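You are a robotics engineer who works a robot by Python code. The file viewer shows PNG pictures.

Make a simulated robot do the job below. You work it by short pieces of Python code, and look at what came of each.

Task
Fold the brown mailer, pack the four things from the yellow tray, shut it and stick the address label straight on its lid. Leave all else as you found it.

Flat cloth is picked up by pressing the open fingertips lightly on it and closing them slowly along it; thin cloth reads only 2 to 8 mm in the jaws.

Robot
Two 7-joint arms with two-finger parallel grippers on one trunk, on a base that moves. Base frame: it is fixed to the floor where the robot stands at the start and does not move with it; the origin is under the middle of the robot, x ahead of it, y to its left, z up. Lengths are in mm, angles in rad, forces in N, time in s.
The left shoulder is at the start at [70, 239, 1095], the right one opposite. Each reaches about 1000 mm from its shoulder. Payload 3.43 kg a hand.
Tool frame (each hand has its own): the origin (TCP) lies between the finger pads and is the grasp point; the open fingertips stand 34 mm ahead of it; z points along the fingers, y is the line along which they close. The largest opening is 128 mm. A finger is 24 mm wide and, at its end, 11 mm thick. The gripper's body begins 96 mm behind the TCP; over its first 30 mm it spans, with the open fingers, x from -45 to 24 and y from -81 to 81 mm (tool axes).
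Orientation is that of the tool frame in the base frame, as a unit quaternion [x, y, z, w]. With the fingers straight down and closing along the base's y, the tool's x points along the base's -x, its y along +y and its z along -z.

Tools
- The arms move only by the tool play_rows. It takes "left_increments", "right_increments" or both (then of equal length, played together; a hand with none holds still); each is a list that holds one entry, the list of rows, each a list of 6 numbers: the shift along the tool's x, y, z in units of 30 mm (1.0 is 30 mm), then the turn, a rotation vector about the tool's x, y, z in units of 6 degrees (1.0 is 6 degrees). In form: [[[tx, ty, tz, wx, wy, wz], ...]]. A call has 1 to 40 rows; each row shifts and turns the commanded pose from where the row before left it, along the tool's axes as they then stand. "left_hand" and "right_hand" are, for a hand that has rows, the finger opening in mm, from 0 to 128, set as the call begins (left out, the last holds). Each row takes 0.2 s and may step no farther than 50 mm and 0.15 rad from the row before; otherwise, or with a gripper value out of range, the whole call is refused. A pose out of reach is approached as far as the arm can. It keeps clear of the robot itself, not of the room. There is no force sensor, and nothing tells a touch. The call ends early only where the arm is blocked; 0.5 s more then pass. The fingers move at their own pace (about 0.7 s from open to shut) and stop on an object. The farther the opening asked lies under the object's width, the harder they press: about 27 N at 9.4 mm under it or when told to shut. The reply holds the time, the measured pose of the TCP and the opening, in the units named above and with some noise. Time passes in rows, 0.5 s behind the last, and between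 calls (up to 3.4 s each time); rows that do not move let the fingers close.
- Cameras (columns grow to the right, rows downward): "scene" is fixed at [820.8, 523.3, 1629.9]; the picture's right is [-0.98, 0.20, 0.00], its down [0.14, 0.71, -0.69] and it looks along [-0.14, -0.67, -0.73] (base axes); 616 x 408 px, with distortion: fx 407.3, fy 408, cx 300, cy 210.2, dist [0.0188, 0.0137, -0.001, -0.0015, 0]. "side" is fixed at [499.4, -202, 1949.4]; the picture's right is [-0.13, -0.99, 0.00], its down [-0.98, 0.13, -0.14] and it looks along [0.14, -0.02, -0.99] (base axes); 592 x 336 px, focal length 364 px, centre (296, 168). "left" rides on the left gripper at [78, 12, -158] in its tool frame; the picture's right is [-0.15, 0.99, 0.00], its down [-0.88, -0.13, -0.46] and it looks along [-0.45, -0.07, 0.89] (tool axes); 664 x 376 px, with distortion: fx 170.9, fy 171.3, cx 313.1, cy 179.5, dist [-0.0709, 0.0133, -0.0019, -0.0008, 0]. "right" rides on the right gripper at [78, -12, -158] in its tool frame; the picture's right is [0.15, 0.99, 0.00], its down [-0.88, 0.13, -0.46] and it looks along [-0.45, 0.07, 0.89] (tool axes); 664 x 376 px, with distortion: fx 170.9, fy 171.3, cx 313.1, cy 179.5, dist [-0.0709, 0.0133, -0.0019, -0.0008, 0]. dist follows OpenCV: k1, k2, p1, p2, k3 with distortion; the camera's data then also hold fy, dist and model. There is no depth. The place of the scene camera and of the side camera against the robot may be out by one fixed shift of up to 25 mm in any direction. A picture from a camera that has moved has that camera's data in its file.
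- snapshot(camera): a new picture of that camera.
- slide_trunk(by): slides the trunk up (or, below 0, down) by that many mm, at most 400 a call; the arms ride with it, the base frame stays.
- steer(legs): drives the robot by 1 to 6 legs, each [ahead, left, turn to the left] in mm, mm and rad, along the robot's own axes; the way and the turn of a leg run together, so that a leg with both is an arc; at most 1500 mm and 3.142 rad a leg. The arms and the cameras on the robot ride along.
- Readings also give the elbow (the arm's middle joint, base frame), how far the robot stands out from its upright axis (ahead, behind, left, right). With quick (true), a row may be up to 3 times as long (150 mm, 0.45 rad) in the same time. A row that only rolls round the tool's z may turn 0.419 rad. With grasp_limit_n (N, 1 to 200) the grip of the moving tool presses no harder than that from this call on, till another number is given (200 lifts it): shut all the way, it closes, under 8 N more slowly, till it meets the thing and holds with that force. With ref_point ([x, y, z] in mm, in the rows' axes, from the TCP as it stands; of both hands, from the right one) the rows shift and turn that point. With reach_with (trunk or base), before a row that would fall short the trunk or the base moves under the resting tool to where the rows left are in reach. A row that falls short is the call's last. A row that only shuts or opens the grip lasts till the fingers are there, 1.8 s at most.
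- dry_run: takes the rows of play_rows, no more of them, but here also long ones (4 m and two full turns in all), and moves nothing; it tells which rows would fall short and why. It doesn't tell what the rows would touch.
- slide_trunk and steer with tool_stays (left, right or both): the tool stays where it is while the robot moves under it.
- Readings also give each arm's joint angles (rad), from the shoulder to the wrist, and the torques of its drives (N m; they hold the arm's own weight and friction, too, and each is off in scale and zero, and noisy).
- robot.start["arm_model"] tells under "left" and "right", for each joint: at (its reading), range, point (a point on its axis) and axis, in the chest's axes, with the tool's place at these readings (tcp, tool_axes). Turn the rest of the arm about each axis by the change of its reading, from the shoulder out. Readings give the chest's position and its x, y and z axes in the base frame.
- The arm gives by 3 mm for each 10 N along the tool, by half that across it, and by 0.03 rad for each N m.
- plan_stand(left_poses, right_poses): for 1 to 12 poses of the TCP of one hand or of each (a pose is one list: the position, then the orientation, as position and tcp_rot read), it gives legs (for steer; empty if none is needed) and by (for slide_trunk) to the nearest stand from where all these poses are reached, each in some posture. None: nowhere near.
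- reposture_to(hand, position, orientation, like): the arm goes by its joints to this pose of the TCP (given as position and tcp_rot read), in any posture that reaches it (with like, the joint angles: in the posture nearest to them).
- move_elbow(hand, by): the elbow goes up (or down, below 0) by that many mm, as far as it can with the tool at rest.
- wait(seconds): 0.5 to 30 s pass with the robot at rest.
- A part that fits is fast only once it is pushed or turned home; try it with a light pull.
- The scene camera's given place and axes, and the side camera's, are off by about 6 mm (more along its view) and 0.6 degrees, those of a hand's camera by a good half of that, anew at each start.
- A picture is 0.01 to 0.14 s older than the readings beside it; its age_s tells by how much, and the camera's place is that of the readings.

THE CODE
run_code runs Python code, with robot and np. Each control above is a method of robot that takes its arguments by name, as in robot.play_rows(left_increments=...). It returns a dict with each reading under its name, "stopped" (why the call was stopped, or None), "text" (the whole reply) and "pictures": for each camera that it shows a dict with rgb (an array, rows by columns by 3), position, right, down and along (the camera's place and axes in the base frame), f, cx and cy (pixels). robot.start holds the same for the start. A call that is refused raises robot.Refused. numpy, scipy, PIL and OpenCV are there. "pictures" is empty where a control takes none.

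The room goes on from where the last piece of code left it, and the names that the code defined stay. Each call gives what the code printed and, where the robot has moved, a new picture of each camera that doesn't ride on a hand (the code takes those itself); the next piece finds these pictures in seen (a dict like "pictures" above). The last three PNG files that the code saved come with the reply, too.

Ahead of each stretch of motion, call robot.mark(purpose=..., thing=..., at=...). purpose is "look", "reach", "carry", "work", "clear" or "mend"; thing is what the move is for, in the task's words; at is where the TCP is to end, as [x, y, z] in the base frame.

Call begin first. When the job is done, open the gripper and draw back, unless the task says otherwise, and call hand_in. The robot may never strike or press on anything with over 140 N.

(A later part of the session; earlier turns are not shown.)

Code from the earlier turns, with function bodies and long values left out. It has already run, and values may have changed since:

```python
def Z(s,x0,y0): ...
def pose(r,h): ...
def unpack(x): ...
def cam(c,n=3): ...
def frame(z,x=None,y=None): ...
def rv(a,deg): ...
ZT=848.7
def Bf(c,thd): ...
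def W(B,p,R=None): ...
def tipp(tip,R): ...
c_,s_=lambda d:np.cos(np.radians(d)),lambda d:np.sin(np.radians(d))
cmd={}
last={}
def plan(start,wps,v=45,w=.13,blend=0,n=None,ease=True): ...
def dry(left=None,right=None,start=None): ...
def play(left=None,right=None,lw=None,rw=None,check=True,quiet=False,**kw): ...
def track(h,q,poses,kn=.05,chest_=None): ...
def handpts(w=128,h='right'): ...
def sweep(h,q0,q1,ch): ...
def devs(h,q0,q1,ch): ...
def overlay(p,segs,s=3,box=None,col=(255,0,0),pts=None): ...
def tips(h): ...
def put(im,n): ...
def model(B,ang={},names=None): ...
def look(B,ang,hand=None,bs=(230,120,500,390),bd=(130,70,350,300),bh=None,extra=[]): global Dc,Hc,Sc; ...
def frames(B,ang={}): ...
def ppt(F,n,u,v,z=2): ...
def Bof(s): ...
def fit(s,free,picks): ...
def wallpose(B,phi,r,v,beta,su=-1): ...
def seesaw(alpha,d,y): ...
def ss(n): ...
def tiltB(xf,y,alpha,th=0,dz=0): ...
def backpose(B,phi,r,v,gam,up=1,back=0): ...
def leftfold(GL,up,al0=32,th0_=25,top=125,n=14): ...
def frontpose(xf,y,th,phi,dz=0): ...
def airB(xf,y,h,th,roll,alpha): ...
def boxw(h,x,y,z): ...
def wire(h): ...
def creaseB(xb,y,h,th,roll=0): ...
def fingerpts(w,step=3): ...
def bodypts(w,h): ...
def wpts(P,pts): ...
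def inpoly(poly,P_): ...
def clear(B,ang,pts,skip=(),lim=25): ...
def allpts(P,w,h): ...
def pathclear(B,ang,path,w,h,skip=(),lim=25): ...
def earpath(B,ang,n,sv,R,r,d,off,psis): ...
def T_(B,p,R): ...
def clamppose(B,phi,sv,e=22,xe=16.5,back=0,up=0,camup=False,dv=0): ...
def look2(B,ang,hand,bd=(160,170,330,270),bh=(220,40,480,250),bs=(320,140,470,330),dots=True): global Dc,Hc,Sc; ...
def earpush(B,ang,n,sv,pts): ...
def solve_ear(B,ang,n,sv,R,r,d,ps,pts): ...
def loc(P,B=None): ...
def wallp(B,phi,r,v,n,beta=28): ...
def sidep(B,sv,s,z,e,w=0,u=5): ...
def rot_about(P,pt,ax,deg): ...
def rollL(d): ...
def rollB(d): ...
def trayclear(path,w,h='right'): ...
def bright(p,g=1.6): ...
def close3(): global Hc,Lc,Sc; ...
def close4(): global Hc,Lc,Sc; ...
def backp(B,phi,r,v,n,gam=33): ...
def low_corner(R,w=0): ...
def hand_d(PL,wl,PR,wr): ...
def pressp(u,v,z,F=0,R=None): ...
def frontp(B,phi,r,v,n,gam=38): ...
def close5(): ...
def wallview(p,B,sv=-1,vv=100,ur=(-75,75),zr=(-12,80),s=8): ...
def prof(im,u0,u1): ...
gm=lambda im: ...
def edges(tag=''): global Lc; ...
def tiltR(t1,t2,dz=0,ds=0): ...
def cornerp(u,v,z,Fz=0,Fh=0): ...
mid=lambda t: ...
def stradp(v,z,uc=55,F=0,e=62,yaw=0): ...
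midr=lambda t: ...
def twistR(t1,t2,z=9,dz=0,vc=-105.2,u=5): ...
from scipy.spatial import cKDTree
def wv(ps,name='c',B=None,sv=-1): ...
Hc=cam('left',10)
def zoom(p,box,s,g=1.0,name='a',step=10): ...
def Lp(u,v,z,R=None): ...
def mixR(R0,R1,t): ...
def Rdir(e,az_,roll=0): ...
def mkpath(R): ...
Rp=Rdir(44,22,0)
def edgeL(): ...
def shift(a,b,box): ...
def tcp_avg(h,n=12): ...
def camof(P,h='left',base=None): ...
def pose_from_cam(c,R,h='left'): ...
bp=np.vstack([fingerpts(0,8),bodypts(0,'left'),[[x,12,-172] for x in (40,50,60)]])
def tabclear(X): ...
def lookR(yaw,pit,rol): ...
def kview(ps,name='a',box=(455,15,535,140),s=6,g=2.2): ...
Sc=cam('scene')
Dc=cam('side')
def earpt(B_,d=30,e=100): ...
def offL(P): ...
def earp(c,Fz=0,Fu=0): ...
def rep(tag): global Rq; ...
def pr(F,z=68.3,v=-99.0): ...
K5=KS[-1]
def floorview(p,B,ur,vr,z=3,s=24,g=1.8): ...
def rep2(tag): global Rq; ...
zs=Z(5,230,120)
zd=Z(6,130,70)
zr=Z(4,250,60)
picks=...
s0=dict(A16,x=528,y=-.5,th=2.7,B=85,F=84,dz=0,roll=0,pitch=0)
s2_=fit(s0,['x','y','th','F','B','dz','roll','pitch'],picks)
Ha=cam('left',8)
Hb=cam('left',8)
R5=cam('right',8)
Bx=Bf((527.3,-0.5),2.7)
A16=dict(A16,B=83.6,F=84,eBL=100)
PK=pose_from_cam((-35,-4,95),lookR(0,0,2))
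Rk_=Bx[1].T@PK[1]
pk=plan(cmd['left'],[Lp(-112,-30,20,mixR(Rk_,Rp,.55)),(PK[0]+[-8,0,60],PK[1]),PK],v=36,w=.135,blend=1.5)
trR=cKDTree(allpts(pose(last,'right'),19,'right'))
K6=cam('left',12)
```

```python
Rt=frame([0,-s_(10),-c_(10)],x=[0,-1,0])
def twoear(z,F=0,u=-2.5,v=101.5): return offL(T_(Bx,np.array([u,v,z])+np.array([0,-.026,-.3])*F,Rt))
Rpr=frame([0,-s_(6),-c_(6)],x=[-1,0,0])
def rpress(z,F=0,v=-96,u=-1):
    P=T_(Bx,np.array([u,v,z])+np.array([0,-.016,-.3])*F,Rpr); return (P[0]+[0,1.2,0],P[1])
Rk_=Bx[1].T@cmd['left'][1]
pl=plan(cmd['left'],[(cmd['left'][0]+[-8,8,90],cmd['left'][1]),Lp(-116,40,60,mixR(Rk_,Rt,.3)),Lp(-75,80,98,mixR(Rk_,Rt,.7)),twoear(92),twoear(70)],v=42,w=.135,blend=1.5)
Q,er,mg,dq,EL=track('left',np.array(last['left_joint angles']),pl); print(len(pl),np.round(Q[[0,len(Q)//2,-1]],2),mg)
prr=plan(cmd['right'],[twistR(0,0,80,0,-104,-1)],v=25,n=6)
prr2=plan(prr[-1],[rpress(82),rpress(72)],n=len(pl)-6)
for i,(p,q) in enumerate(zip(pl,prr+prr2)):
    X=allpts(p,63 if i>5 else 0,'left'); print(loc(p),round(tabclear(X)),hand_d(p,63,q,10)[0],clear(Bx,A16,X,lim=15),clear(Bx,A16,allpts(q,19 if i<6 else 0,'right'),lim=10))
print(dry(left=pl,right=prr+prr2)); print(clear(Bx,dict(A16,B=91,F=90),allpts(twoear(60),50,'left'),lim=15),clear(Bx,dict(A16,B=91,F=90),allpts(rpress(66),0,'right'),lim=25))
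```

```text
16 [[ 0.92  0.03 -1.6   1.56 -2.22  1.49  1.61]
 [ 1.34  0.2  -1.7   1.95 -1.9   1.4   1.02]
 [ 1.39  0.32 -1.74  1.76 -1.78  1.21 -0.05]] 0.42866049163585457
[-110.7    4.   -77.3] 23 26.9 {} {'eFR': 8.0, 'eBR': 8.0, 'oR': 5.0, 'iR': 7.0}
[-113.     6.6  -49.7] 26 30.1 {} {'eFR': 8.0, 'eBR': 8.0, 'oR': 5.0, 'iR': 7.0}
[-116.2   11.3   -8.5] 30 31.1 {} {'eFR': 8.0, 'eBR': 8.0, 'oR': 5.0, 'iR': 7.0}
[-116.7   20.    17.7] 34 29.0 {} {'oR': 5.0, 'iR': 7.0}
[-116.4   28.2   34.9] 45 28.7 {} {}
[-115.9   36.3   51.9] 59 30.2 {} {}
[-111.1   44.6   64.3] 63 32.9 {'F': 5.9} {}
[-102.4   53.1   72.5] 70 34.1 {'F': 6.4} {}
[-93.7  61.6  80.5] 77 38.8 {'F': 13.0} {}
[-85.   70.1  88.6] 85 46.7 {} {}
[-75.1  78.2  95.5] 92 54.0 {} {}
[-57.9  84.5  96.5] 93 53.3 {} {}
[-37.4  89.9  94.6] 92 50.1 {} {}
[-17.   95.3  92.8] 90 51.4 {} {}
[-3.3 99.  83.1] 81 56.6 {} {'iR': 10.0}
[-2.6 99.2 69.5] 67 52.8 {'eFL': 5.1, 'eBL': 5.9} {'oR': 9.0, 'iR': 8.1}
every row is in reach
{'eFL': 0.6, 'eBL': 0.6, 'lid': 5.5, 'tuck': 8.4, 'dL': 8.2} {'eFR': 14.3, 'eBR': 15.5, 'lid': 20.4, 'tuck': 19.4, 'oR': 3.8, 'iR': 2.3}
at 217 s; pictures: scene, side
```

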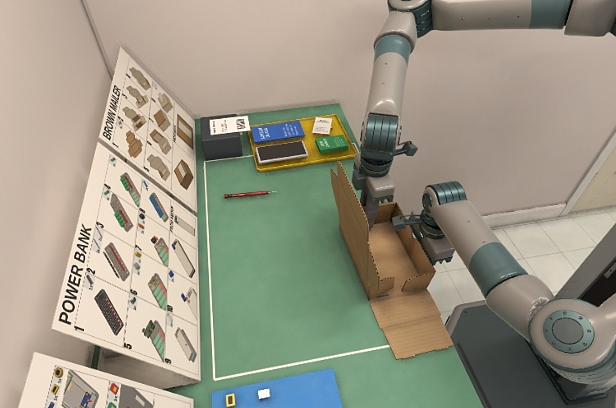

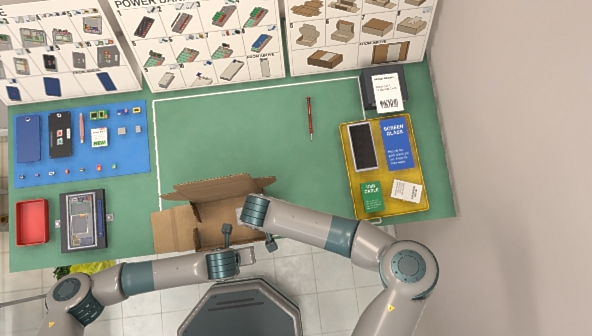

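```python
pl=plan(cmd['left'],[(cmd['left'][0]+[-8,8,90],cmd['left'][1]),Lp(-118,40,76,mixR(Rk_,Rt,.3)),Lp(-75,80,100,mixR(Rk_,Rt,.7)),twoear(92),twoear(70)],v=42,w=.135,blend=1.5)
prr=plan(cmd['right'],[twistR(0,0,80,0,-104,-1)],v=25,n=6); prr2=plan(prr[-1],[rpress(82),rpress(72)],n=len(pl)-6)
robot.mark(purpose='reach',thing='left ears and top of the right wall',at=list(map(float,twoear(64)[0])))
play(left=pl[:6],right=prr,quiet=True)
play(left=pl[6:],right=prr2,lw=63,rw=0)
look(Bx,A16,'left',bh=(170,20,470,260))
```

```text
left tip [521.37 101.7  920.58] err [1.36 3.03 2.42] rot [ 0.35 -0.02 -0.18] w 63.3 q [ 1.25  0.34 -1.55  1.77 -1.87  1.38 -0.09] elb [438.8, 477.4, 1208.7]
right tip [530.35 -96.36 921.98] err [-0.46 -1.21  1.29] rot [0.15 0.03 0.05] w 0.3 q [ 1.48  0.69 -1.84  1.9   1.35 -1.38  1.22] elb [390.5, -359.9, 1293.9]
t 220.8 chest [-20.0, 125.0, 1334.2]
at 221 s; pictures: scene, side, a.png, b.png, c.png
```

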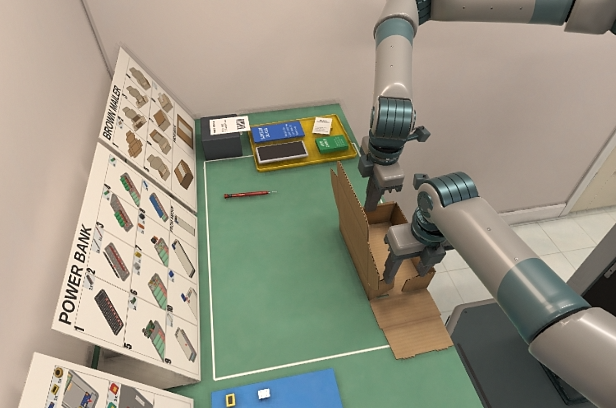

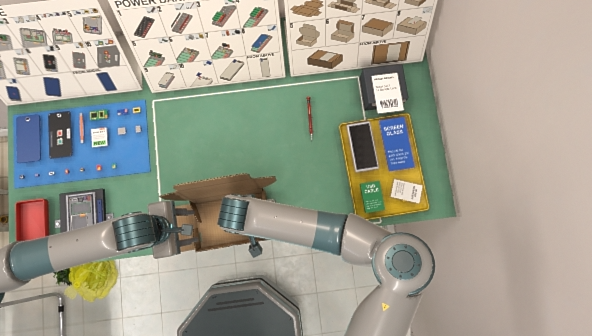

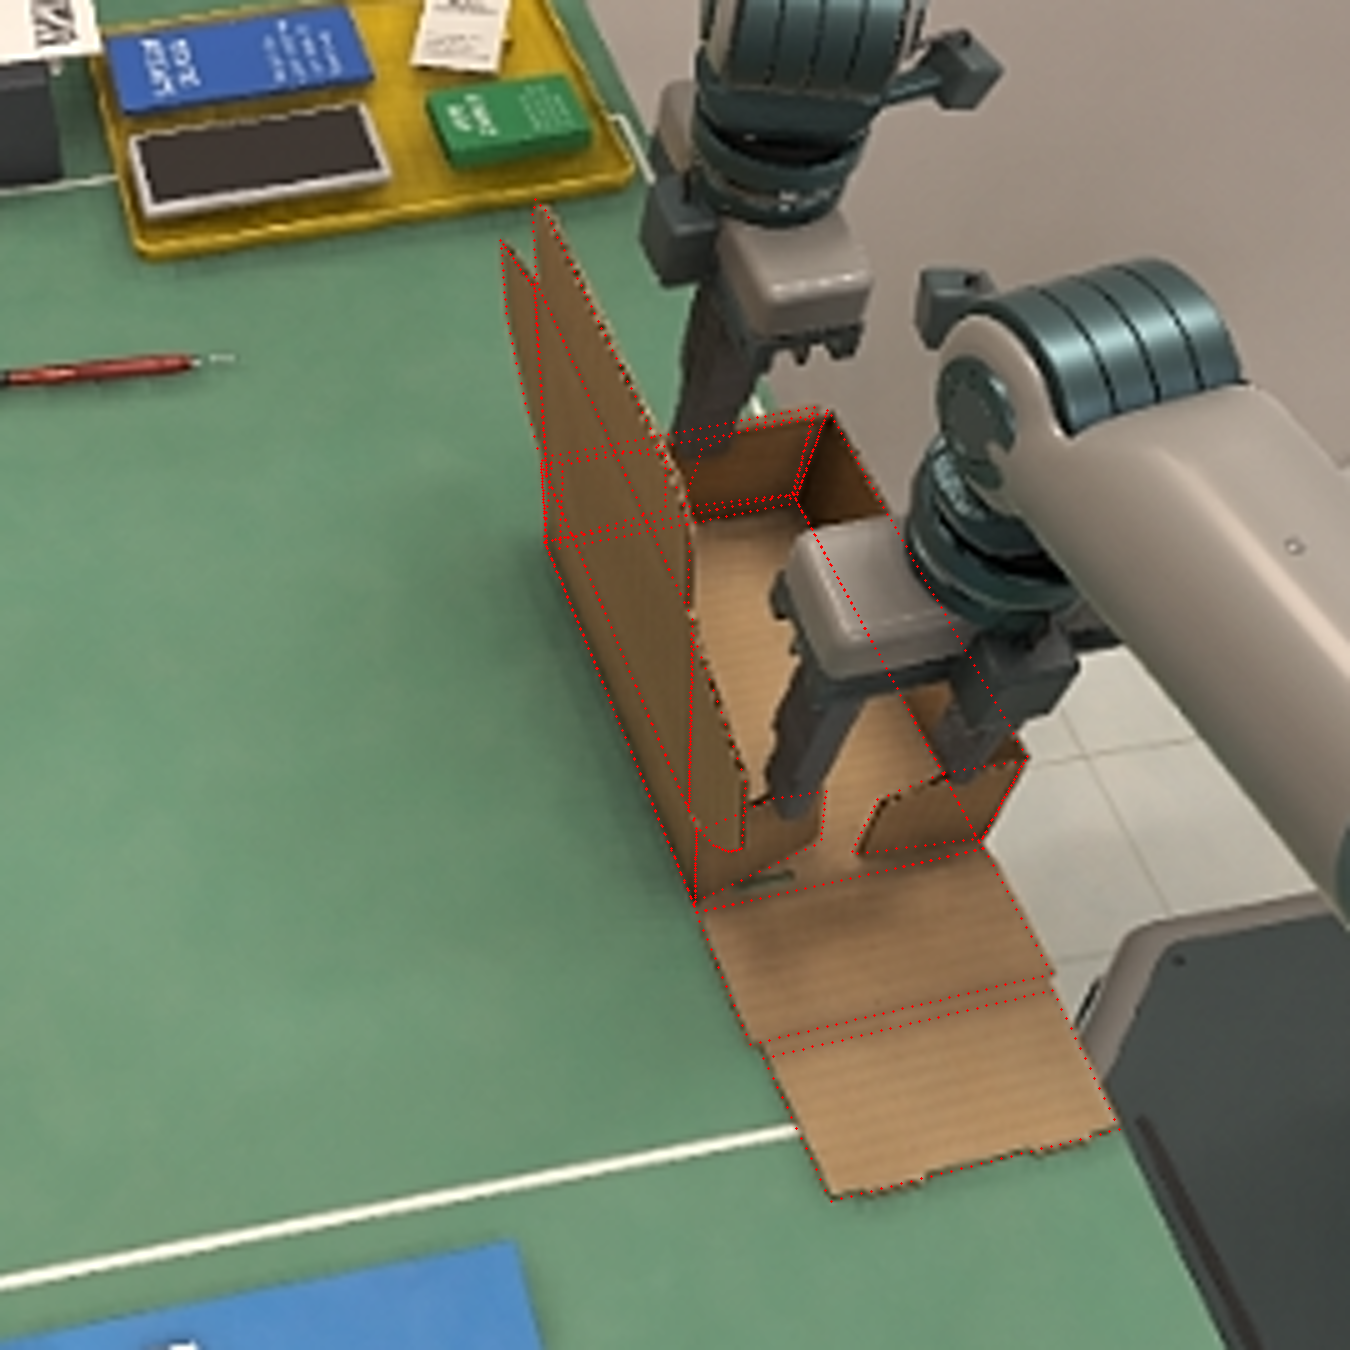

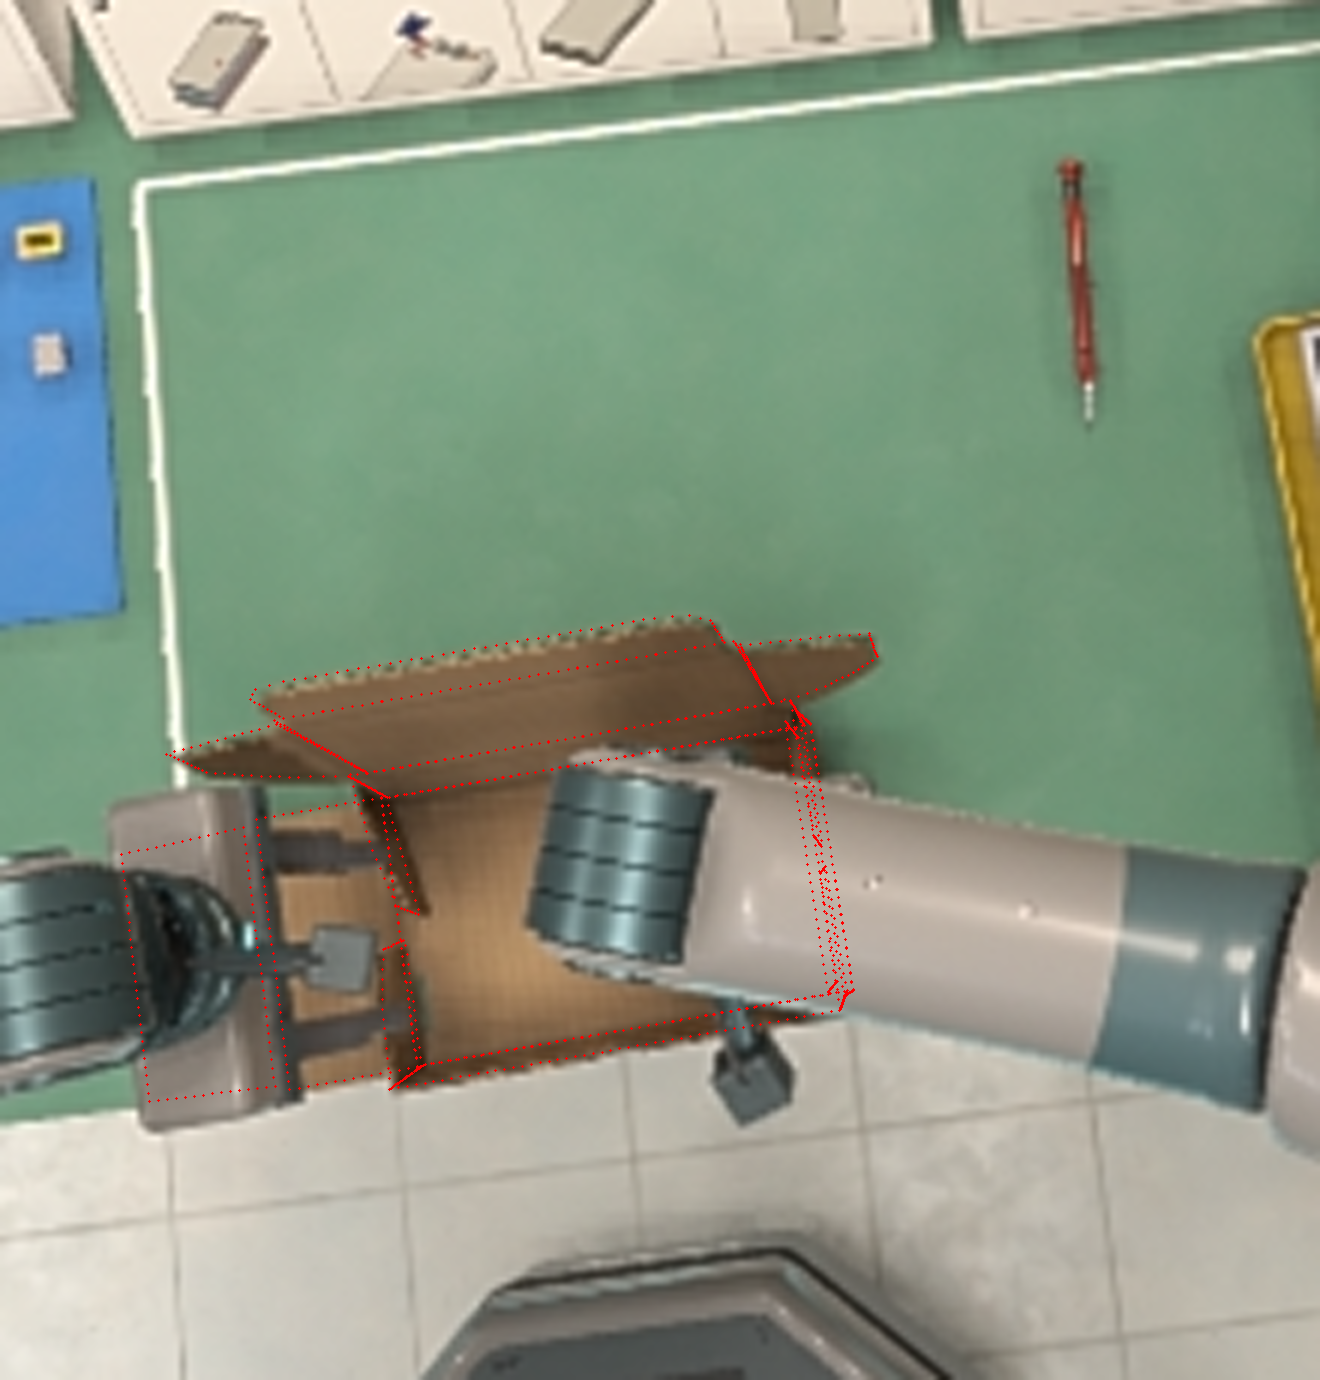

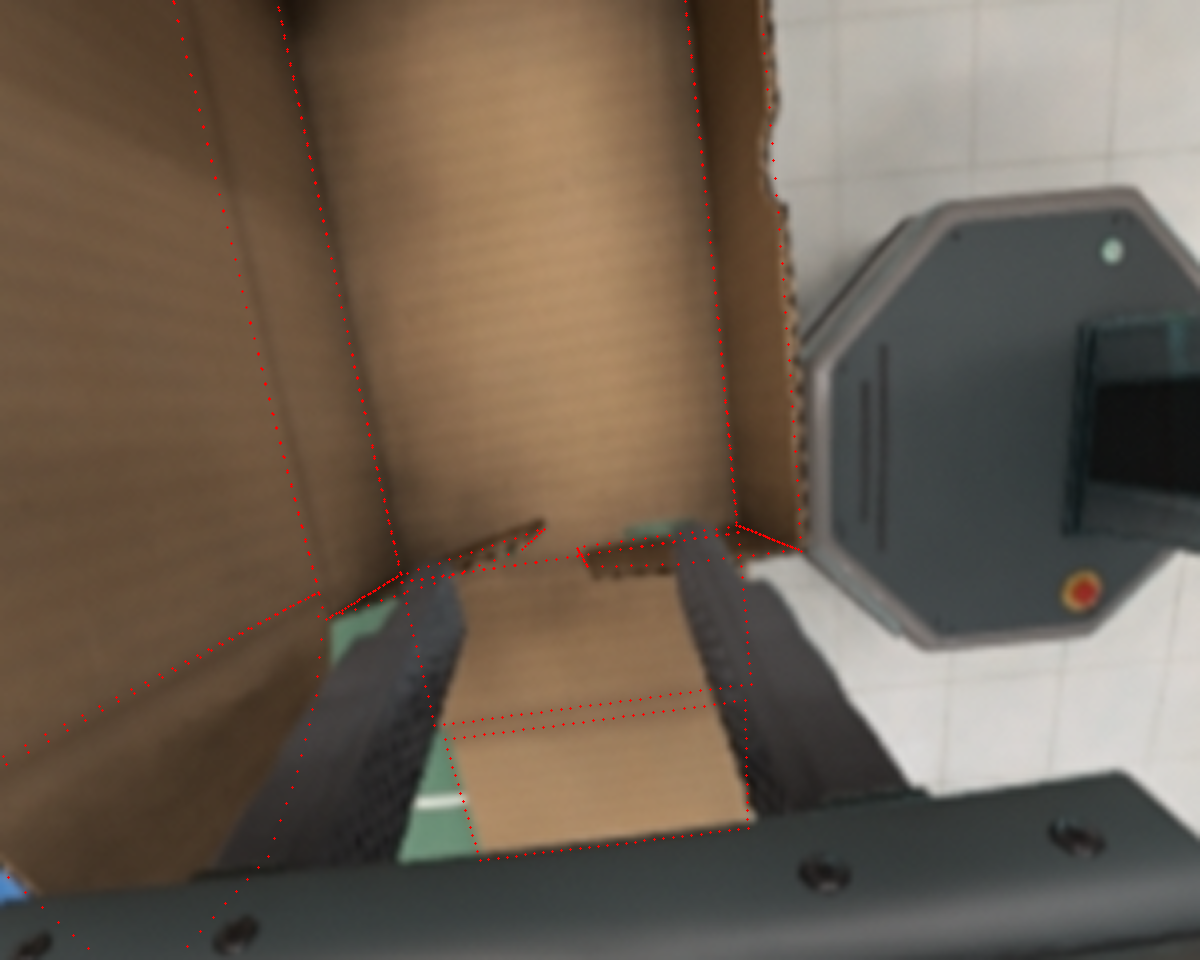

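```python
S0=cam('scene',8)
robot.mark(purpose='work',thing='long walls and top of the right wall',at=list(map(float,rpress(66)[0])))
play(left=plan(cmd['left'],[twoear(63,12,v=99.5)],n=3,ease=False),quiet=True)
play(left=plan(cmd['left'],[twoear(60,28,v=99.5)],n=4,ease=False),right=plan(cmd['right'],[rpress(68,5)],n=4,ease=False),lw=47)
look(Bx,dict(A16,B=90,F=90),'right',bh=(200,40,500,260)); Rq0=Hc; print(loc(pose(last,'right')))
```

```text
left tip [522.7   97.77 909.03] err [2.23 2.06 9.22] rot [-0.04 -0.6  -0.29] w 45.4 q [ 1.24  0.33 -1.56  1.76 -1.9   1.36 -0.1 ] elb [434.8, 473.9, 1201.7]
right tip [530.25 -94.93 915.88] err [-0.56  0.37  0.69] rot [0.03 0.03 0.05] w 0.3 q [ 1.47  0.68 -1.84  1.89  1.34 -1.38  1.21] elb [392.4, -361.1, 1291.9]
t 222.9 chest [-23.4, 125.0, 1335.6]
[ -1.5 -94.5  67.2]
at 223 s; pictures: scene, side, a.png, b.png, c.png
```

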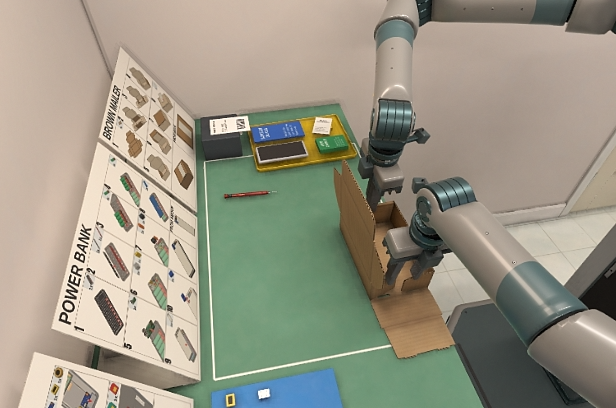

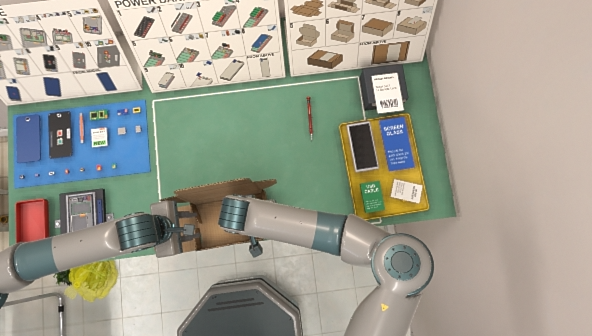

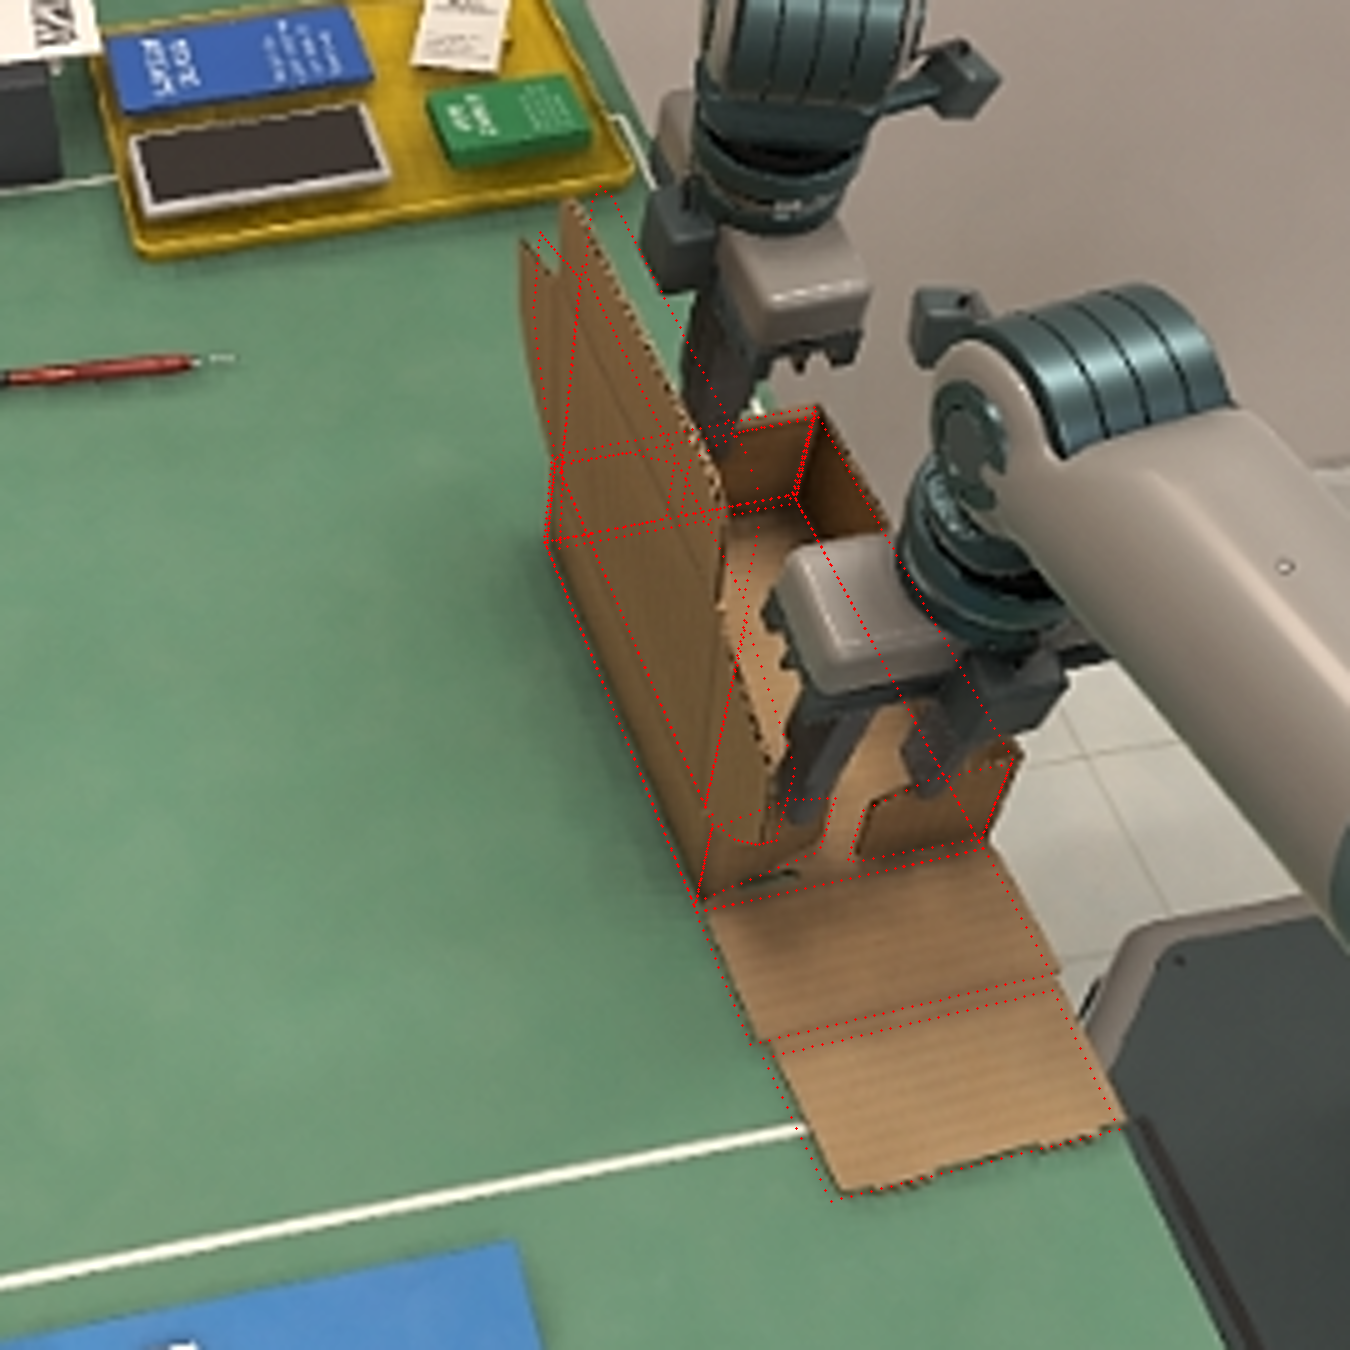

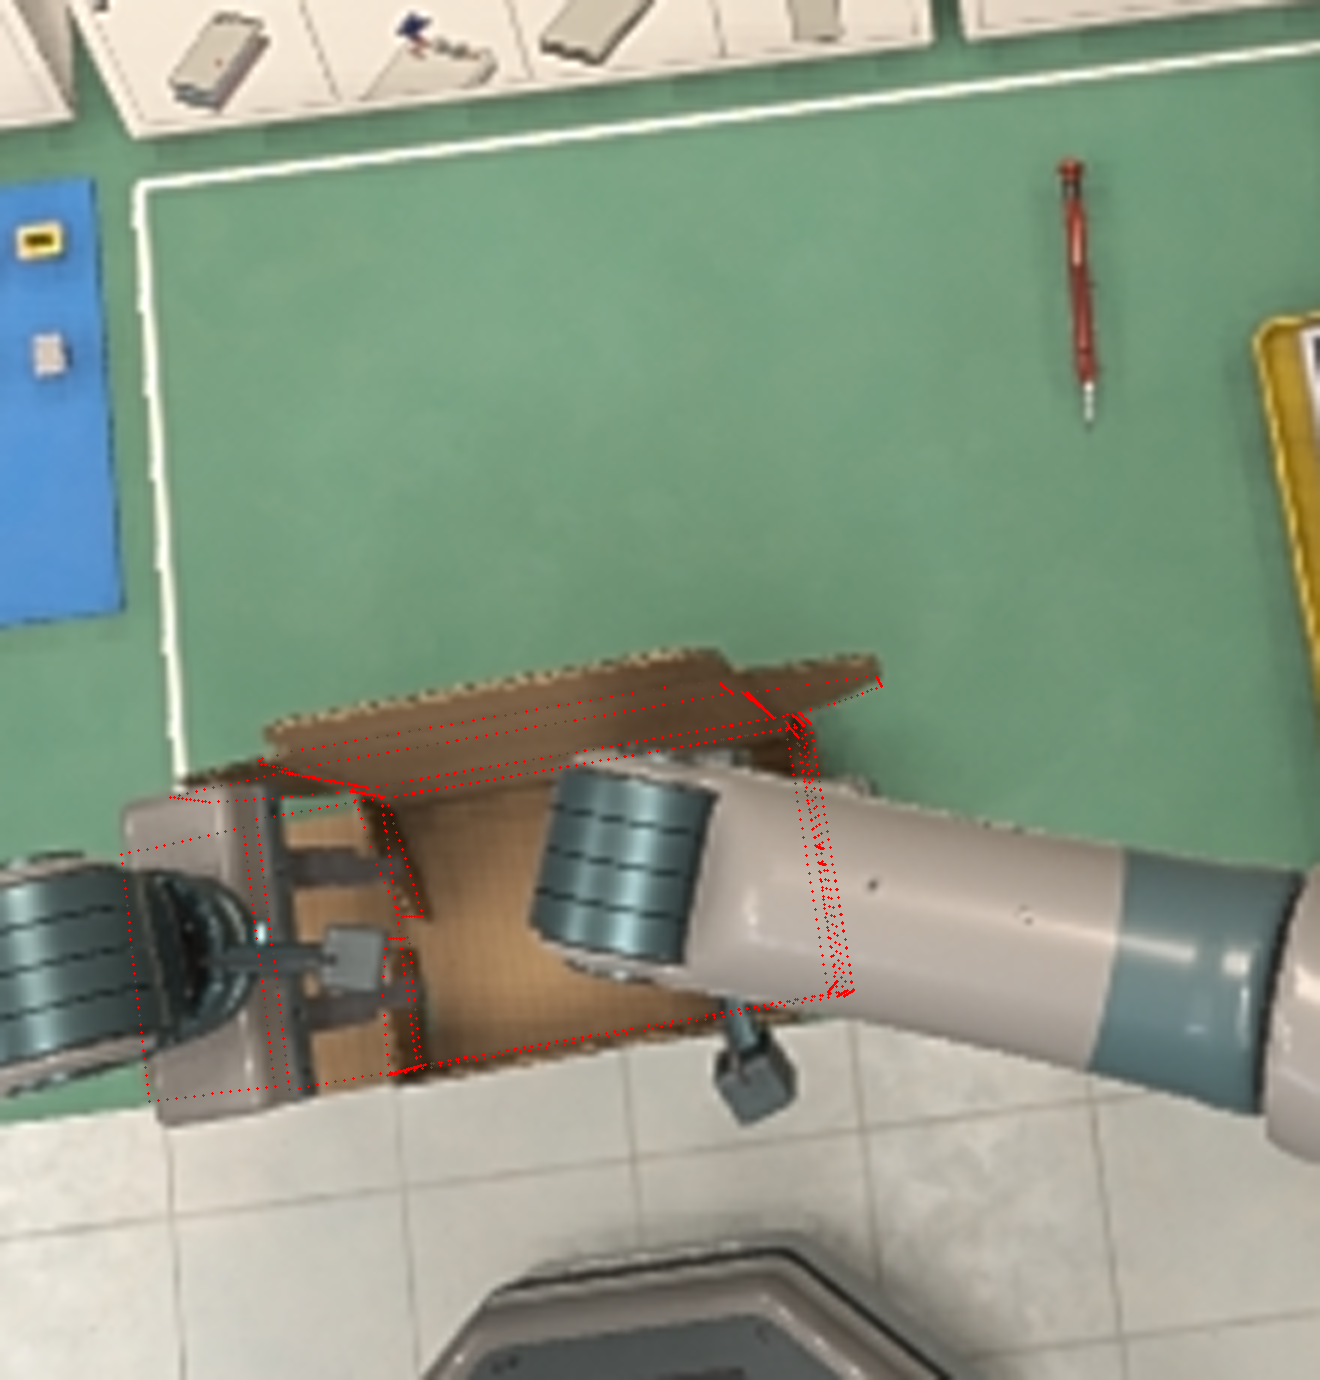

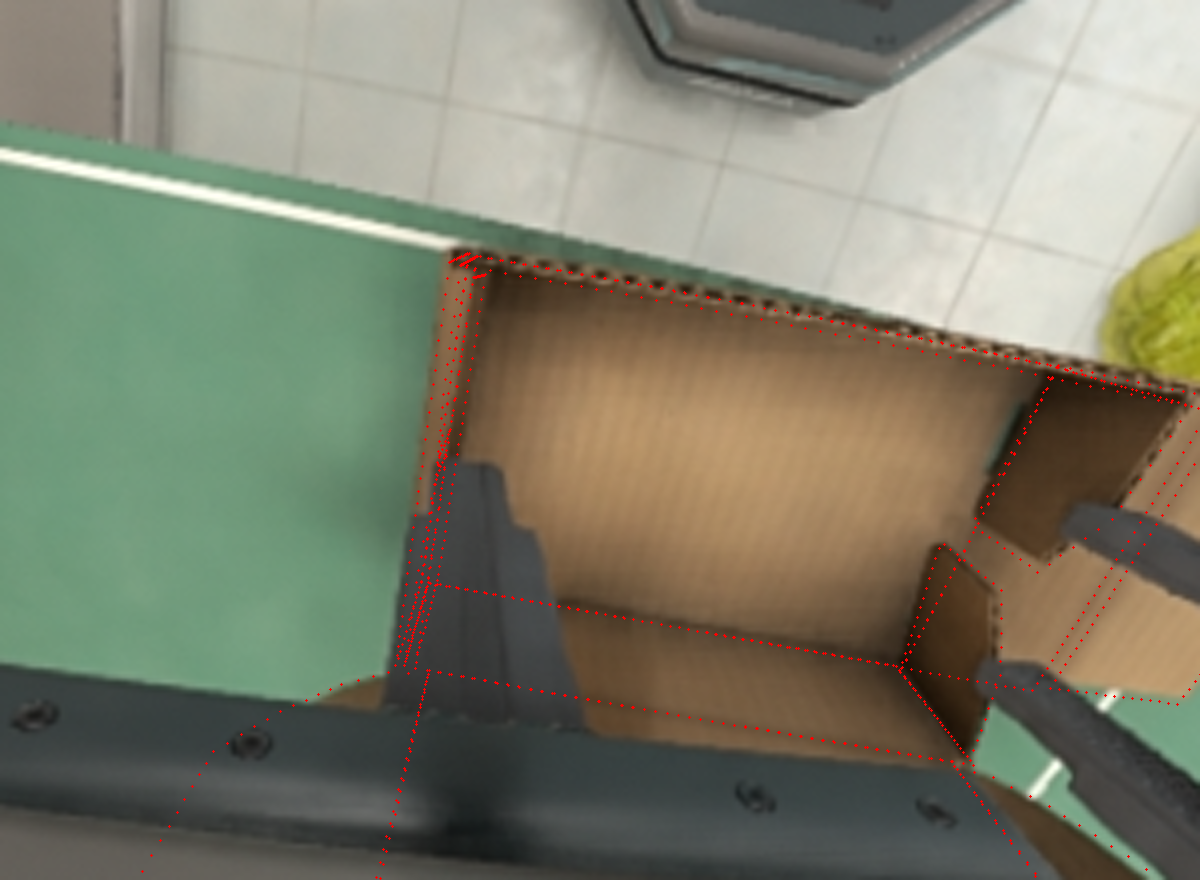

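```python
play(right=[rpress(69,0,-99),rpress(67.5,6,-100)],quiet=True); Rq0=cam('right',10); z0=loc(pose(last,'right'))
play(right=plan(cmd['right'],[rpress(66,42,-100)],n=4,ease=False)); Rq=cam('right',10); print(z0,loc(pose(last,'right')))
for nm,bx in [('frontR',(305,95,330,115)),('frontM',(380,105,420,130)),('slotL',(440,135,465,165)),('Lfing',(460,158,495,190))]: print(nm,shift(Rq0,Rq,bx))
put(np.hstack([zoom(p,(280,85,370,200),8,1.8,None) for p in (Rq0,Rq)]),'a')
```

```text
right tip [529.72 -99.46 913.1 ] err [-1.38  0.56 10.99] rot [-0.19 -0.1  -0.06] w 0.3 q [ 1.46  0.69 -1.84  1.88  1.33 -1.37  1.2 ] elb [390.7, -360.2, 1289.3]
t 224.6 chest [-24.1, 125.3, 1335.1]
[ -2.1 -97.4  67. ] [ -2.2 -99.   64.4]
frontR (0.993, array([-0.21,  0.12]))
frontM (0.995, array([0.75, 0.18]))
slotL (0.995, array([2.33, 0.19]))
Lfing (0.993, array([2.85, 1.48]))
at 225 s; pictures: scene, side, a.png
```

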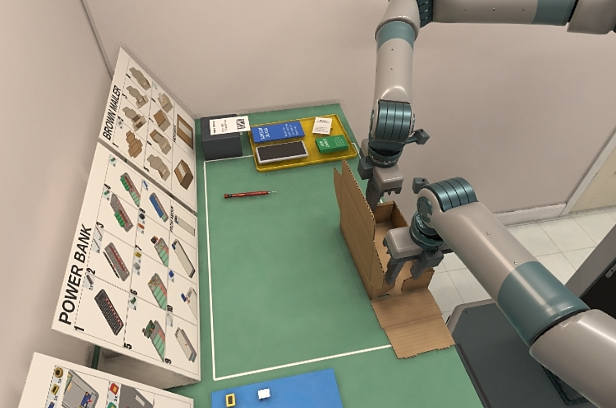

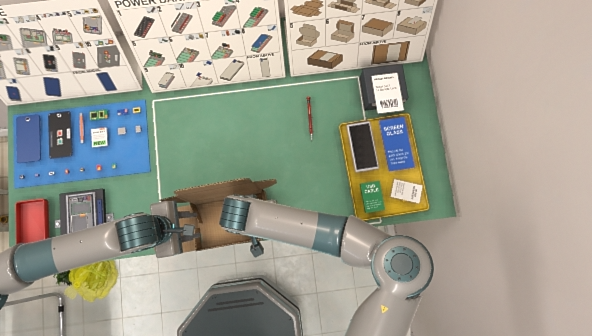

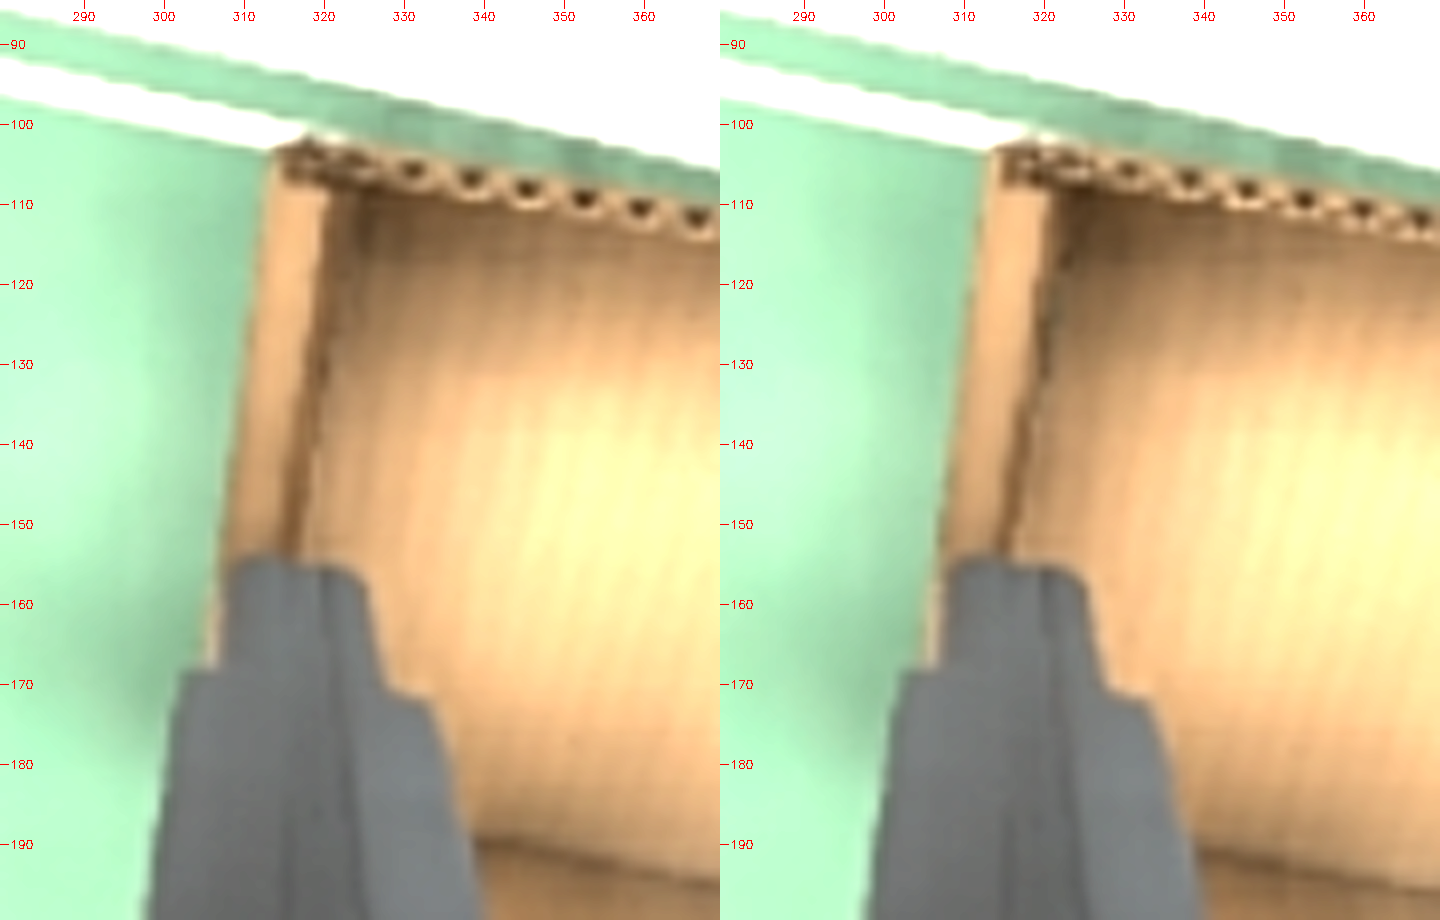

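```python
Rq1=Rq
play(right=plan(cmd['right'],[rpress(64.5,60,-99.5)],n=2,ease=False)); Rq=cam('right',10); print(loc(pose(last,'right')))
for nm,bx in [('frontR',(305,95,330,115)),('frontM',(380,105,420,130)),('slotL',(440,135,465,165)),('Lfing',(460,158,495,190))]: print(nm,shift(Rq1,Rq,bx))
Hc=cam('left',8); put(np.hstack([zoom(Hc,(230,0,400,60),8,2.2,None)]),'a')
```

```text
right tip [528.72 -97.77 912.32] err [-2.37  2.25 17.09] rot [-0.54 -0.1  -0.06] w 0.3 q [ 1.46  0.68 -1.84  1.88  1.33 -1.38  1.2 ] elb [393.5, -358.3, 1285.8]
t 225.7 chest [-26.8, 125.7, 1335.5]
[ -3.2 -97.2  63.6]
frontR (0.997, array([ 0.04, -0.1 ]))
frontM (0.998, array([-0.22, -0.12]))
slotL (1.0, array([ 0.06, -0.06]))
Lfing (0.998, array([-0.17,  0.02]))
at 226 s; pictures: scene, side, a.png
```

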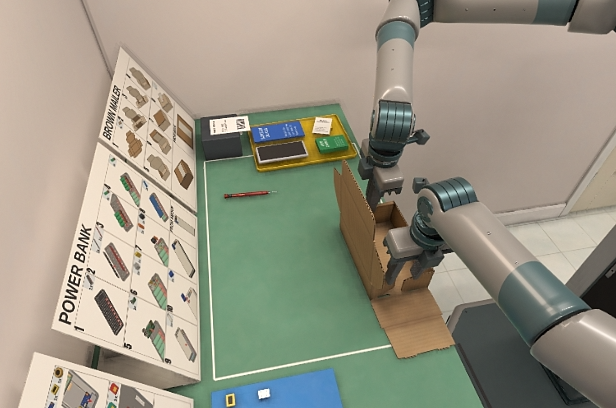

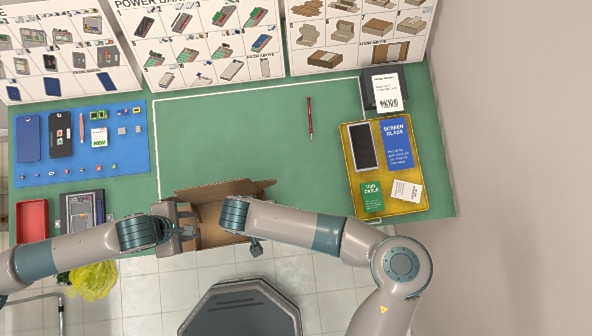

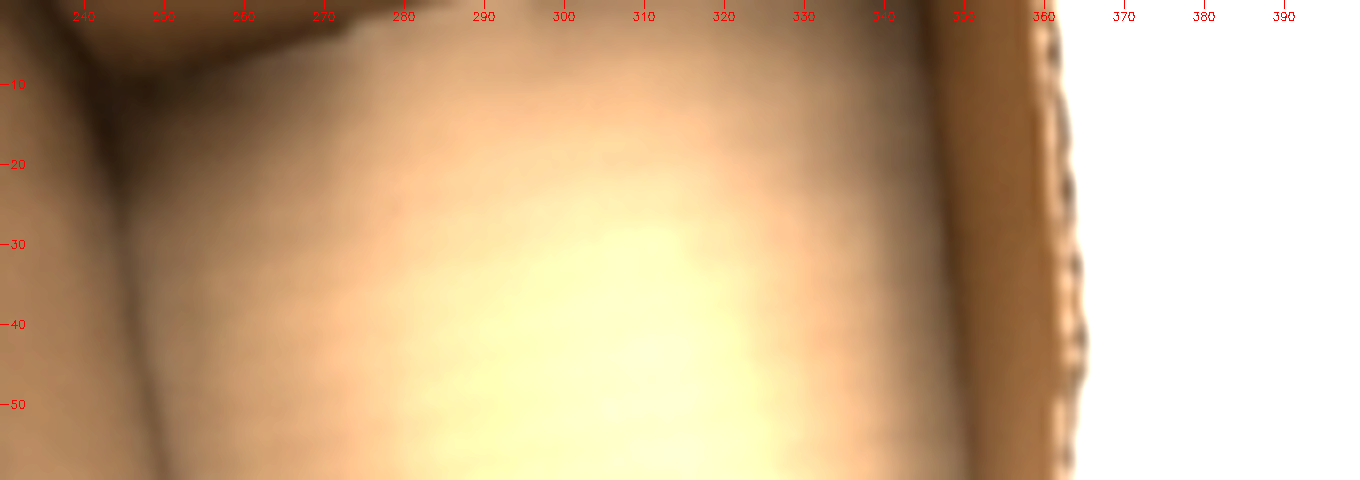

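```python
Bx=Bf((526.3,-1.5),3.2); Bn=Bf((550,-45),0)
def rolled(B,deg,lift=0):
    P=rot_about(B,W(B,[0,-110,0]),B[1][:,0],deg); return (P[0]+[0,0,lift],P[1])
def astride(B,sv,z,tilt=0,u=0,vc=104.7): return T_(B,np.array([u,sv*vc,z]),rv([1,0,0],sv*tilt)@frame([0,0,-1],x=[-1,0,0]))
Lst=offL(sidep(Bn,1,160,27,35))
R0=cmd['left'][1]; mid=lambda t:mixR(R0,Lst[1],t)
def Lw(x,y,z,R): return tipp([x,y,ZT+z],R)
pl=plan(cmd['left'],[twoear(70,v=100),Lw(522,125,88,mid(.2)),Lw(535,215,82,mid(.7)),Lw(550,262,52,mid(.95)),Lw(555,250,36,Lst[1])],v=40,w=.135,blend=1.2)
prr=plan(cmd['right'],[rpress(72,0,-100),astride(Bx,-1,76),astride(Bx,-1,14)],v=22,blend=.6)
Q,er,mg,dq,EL=track('left',np.array(last['left_joint angles']),pl); print(len(pl),len(prr),np.round(Q[[0,len(Q)//2,-1]],2),mg)
A18=dict(A16,B=85,F=85)
print([(tuple(map(float,loc(p))),clear(Bx,A18,allpts(p,30,'left'),lim=15)) for p in pl]); print([(tuple(map(float,loc(p))),clear(Bx,A18,allpts(p,28,'right'),lim=8)) for p in prr])
print(dry(left=pl,right=prr))
```

```text
16 7 [[ 1.25  0.32 -1.57  1.73 -1.87  1.35 -0.11]
 [ 1.18  0.78 -1.58  1.96 -1.88  0.78 -1.2 ]
 [ 0.83  0.8  -1.21  1.51 -1.1   0.9  -2.92]] 0.08335522766324344
[((-1.8, 98.2, 63.5), {'eFL': 2.3, 'eBL': 5.2}), ((-1.0, 105.5, 74.3), {'eFL': 13.0}), ((0.9, 115.8, 80.9), {}), ((3.0, 126.5, 86.5), {}), ((6.0, 138.9, 86.9), {}), ((9.1, 151.8, 85.8), {}), ((12.0, 164.8, 84.9), {}), ((14.6, 177.7, 84.0), {}), ((17.0, 190.8, 83.3), {}), ((19.1, 203.9, 82.6), {}), ((21.8, 217.1, 80.1), {}), ((26.7, 230.4, 72.3), {}), ((31.9, 243.8, 63.6), {}), ((36.9, 256.0, 54.1), {}), ((40.6, 255.3, 43.7), {}), ((42.7, 249.5, 36.0), {'table': 14.7})]
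[((-0.8, -98.4, 53.0), {'eFR': 6.8, 'eBR': 7.1, 'oR': 2.8}), ((-0.9, -98.7, 66.2), {'oR': 5.1}), ((-0.1, -104.3, 73.1), {}), ((-0.0, -104.7, 53.5), {}), ((-0.0, -104.7, 33.7), {}), ((-0.0, -104.7, 20.5), {}), ((-0.0, -104.7, 14.0), {})]
every row is in reach
at 226 s; pictures: scene, side
```

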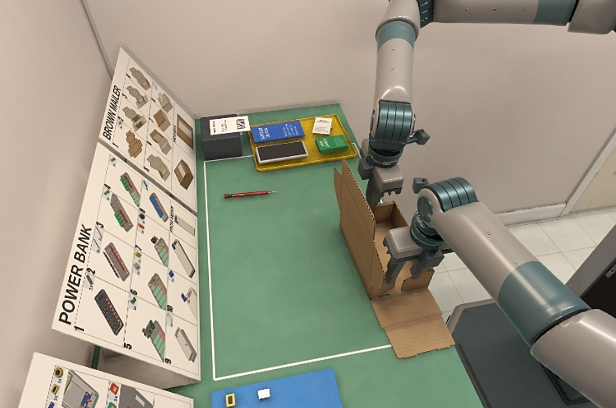

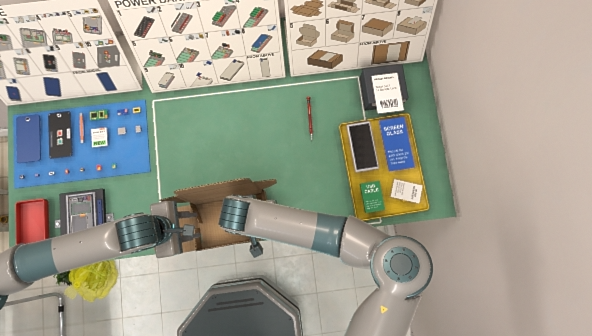

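```python
def Ls(s,z,e,w=0,B=None): return offL(sidep(B or Bn,1,s,z,e,w,u=3))
roll1=[Ls(152,24,35),Ls(135,17,35),Ls(119,17,35),Ls(111,28,35),Ls(100,46,35),Ls(80,60,35),Ls(56,58,35)]
roll2=[Ls(30,50,35,48),Ls(5,48,64,48)]; roll3=[Ls(4,49,72,40),Ls(6,47,82,40),Ls(6,42,90,40),Ls(5.5,28,90,40)]
full=pl+plan(pl[-1],roll1+roll2+roll3,v=30,w=.13)
Q,er,mg,dq,EL=track('left',np.array(last['left_joint angles']),full); print(np.round(Q[10::2],2),er)
print(dry(left=full))
```

```text
[[ 1.13  0.86 -1.57  1.89 -1.61  0.65 -1.75]
 [ 1.01  0.89 -1.44  1.73 -1.25  0.69 -2.42]
 [ 0.87  0.83 -1.26  1.56 -1.09  0.85 -2.86]
 [ 0.8   0.78 -1.18  1.52 -1.14  0.9  -2.9 ]
 [ 0.77  0.7  -1.16  1.51 -1.24  0.87 -2.82]
 [ 0.81  0.66 -1.16  1.59 -1.34  0.86 -2.66]
 [ 0.84  0.57 -1.19  1.61 -1.43  0.83 -2.52]
 [ 0.96  0.5  -1.3   1.63 -1.62  0.87 -2.26]
 [ 1.1   0.39 -1.42  1.63 -1.78  1.03 -2.  ]
 [ 1.21  0.26 -1.53  1.56 -1.83  1.21 -1.85]
 [ 1.29  0.11 -1.64  1.44 -1.82  1.38 -1.79]
 [ 1.29  0.06 -1.7   1.38 -1.81  1.38 -1.79]] 3.5741868353317815e-05
every row is in reach
at 226 s; pictures: scene, side
```

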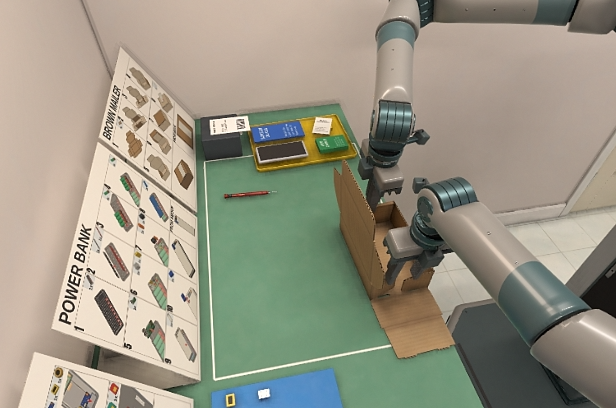

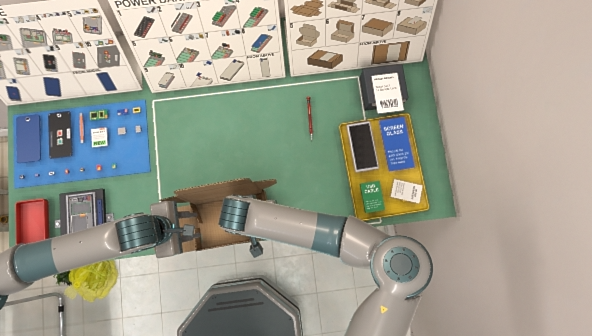

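```python
robot.mark(purpose='reach',thing='right wall of the mailer (to hold it) and left side panel',at=list(map(float,astride(Bx,-1,14)[0])))
play(left=plan(cmd['left'],[twoear(70,v=100)],n=2,ease=False),right=plan(cmd['right'],[rpress(72,0,-100)],n=2,ease=False),quiet=True)
pl=plan(cmd['left'],[Lw(522,125,88,mid(.2)),Lw(535,215,82,mid(.7)),Lw(550,255,54,mid(.95)),Ls(165,30,35)],v=40,w=.135,blend=1.2)
prr=plan(cmd['right'],[(astride(Bx,-1,76)[0]+[0,1.2,0],astride(Bx,-1,76)[1])],n=3,ease=False); RA=astride(Bx,-1,14); RA=(RA[0]+[0,1.2,0],RA[1]); prr+=plan(prr[-1],[RA],v=20)
n=len(prr); print(n,len(pl))
play(left=pl[:n],right=prr,lw=0,rw=28); plrest=pl[n:]
look(Bx,A18,'left',bh=(170,0,470,260))
```

```text
9 16
left tip [533.07 194.24 934.11] err [0.11 1.65 2.31] rot [ 0.14 -0.13 -0.01] w 0.1 q [ 1.19  0.81 -1.59  1.99 -1.88  0.76 -1.22] elb [338.6, 652.3, 1216.4]
right tip [ 531.6  -105.06  862.9 ] err [-0.54 -0.36  0.2 ] rot [0.23 0.01 0.12] w 28.2 q [ 1.38  0.74 -1.85  1.83  1.31 -1.21  1.1 ] elb [373.0, -380.3, 1259.2]
t 230.4 chest [-20.9, 124.6, 1334.3]
at 230 s; pictures: scene, side, a.png, b.png, c.png
```

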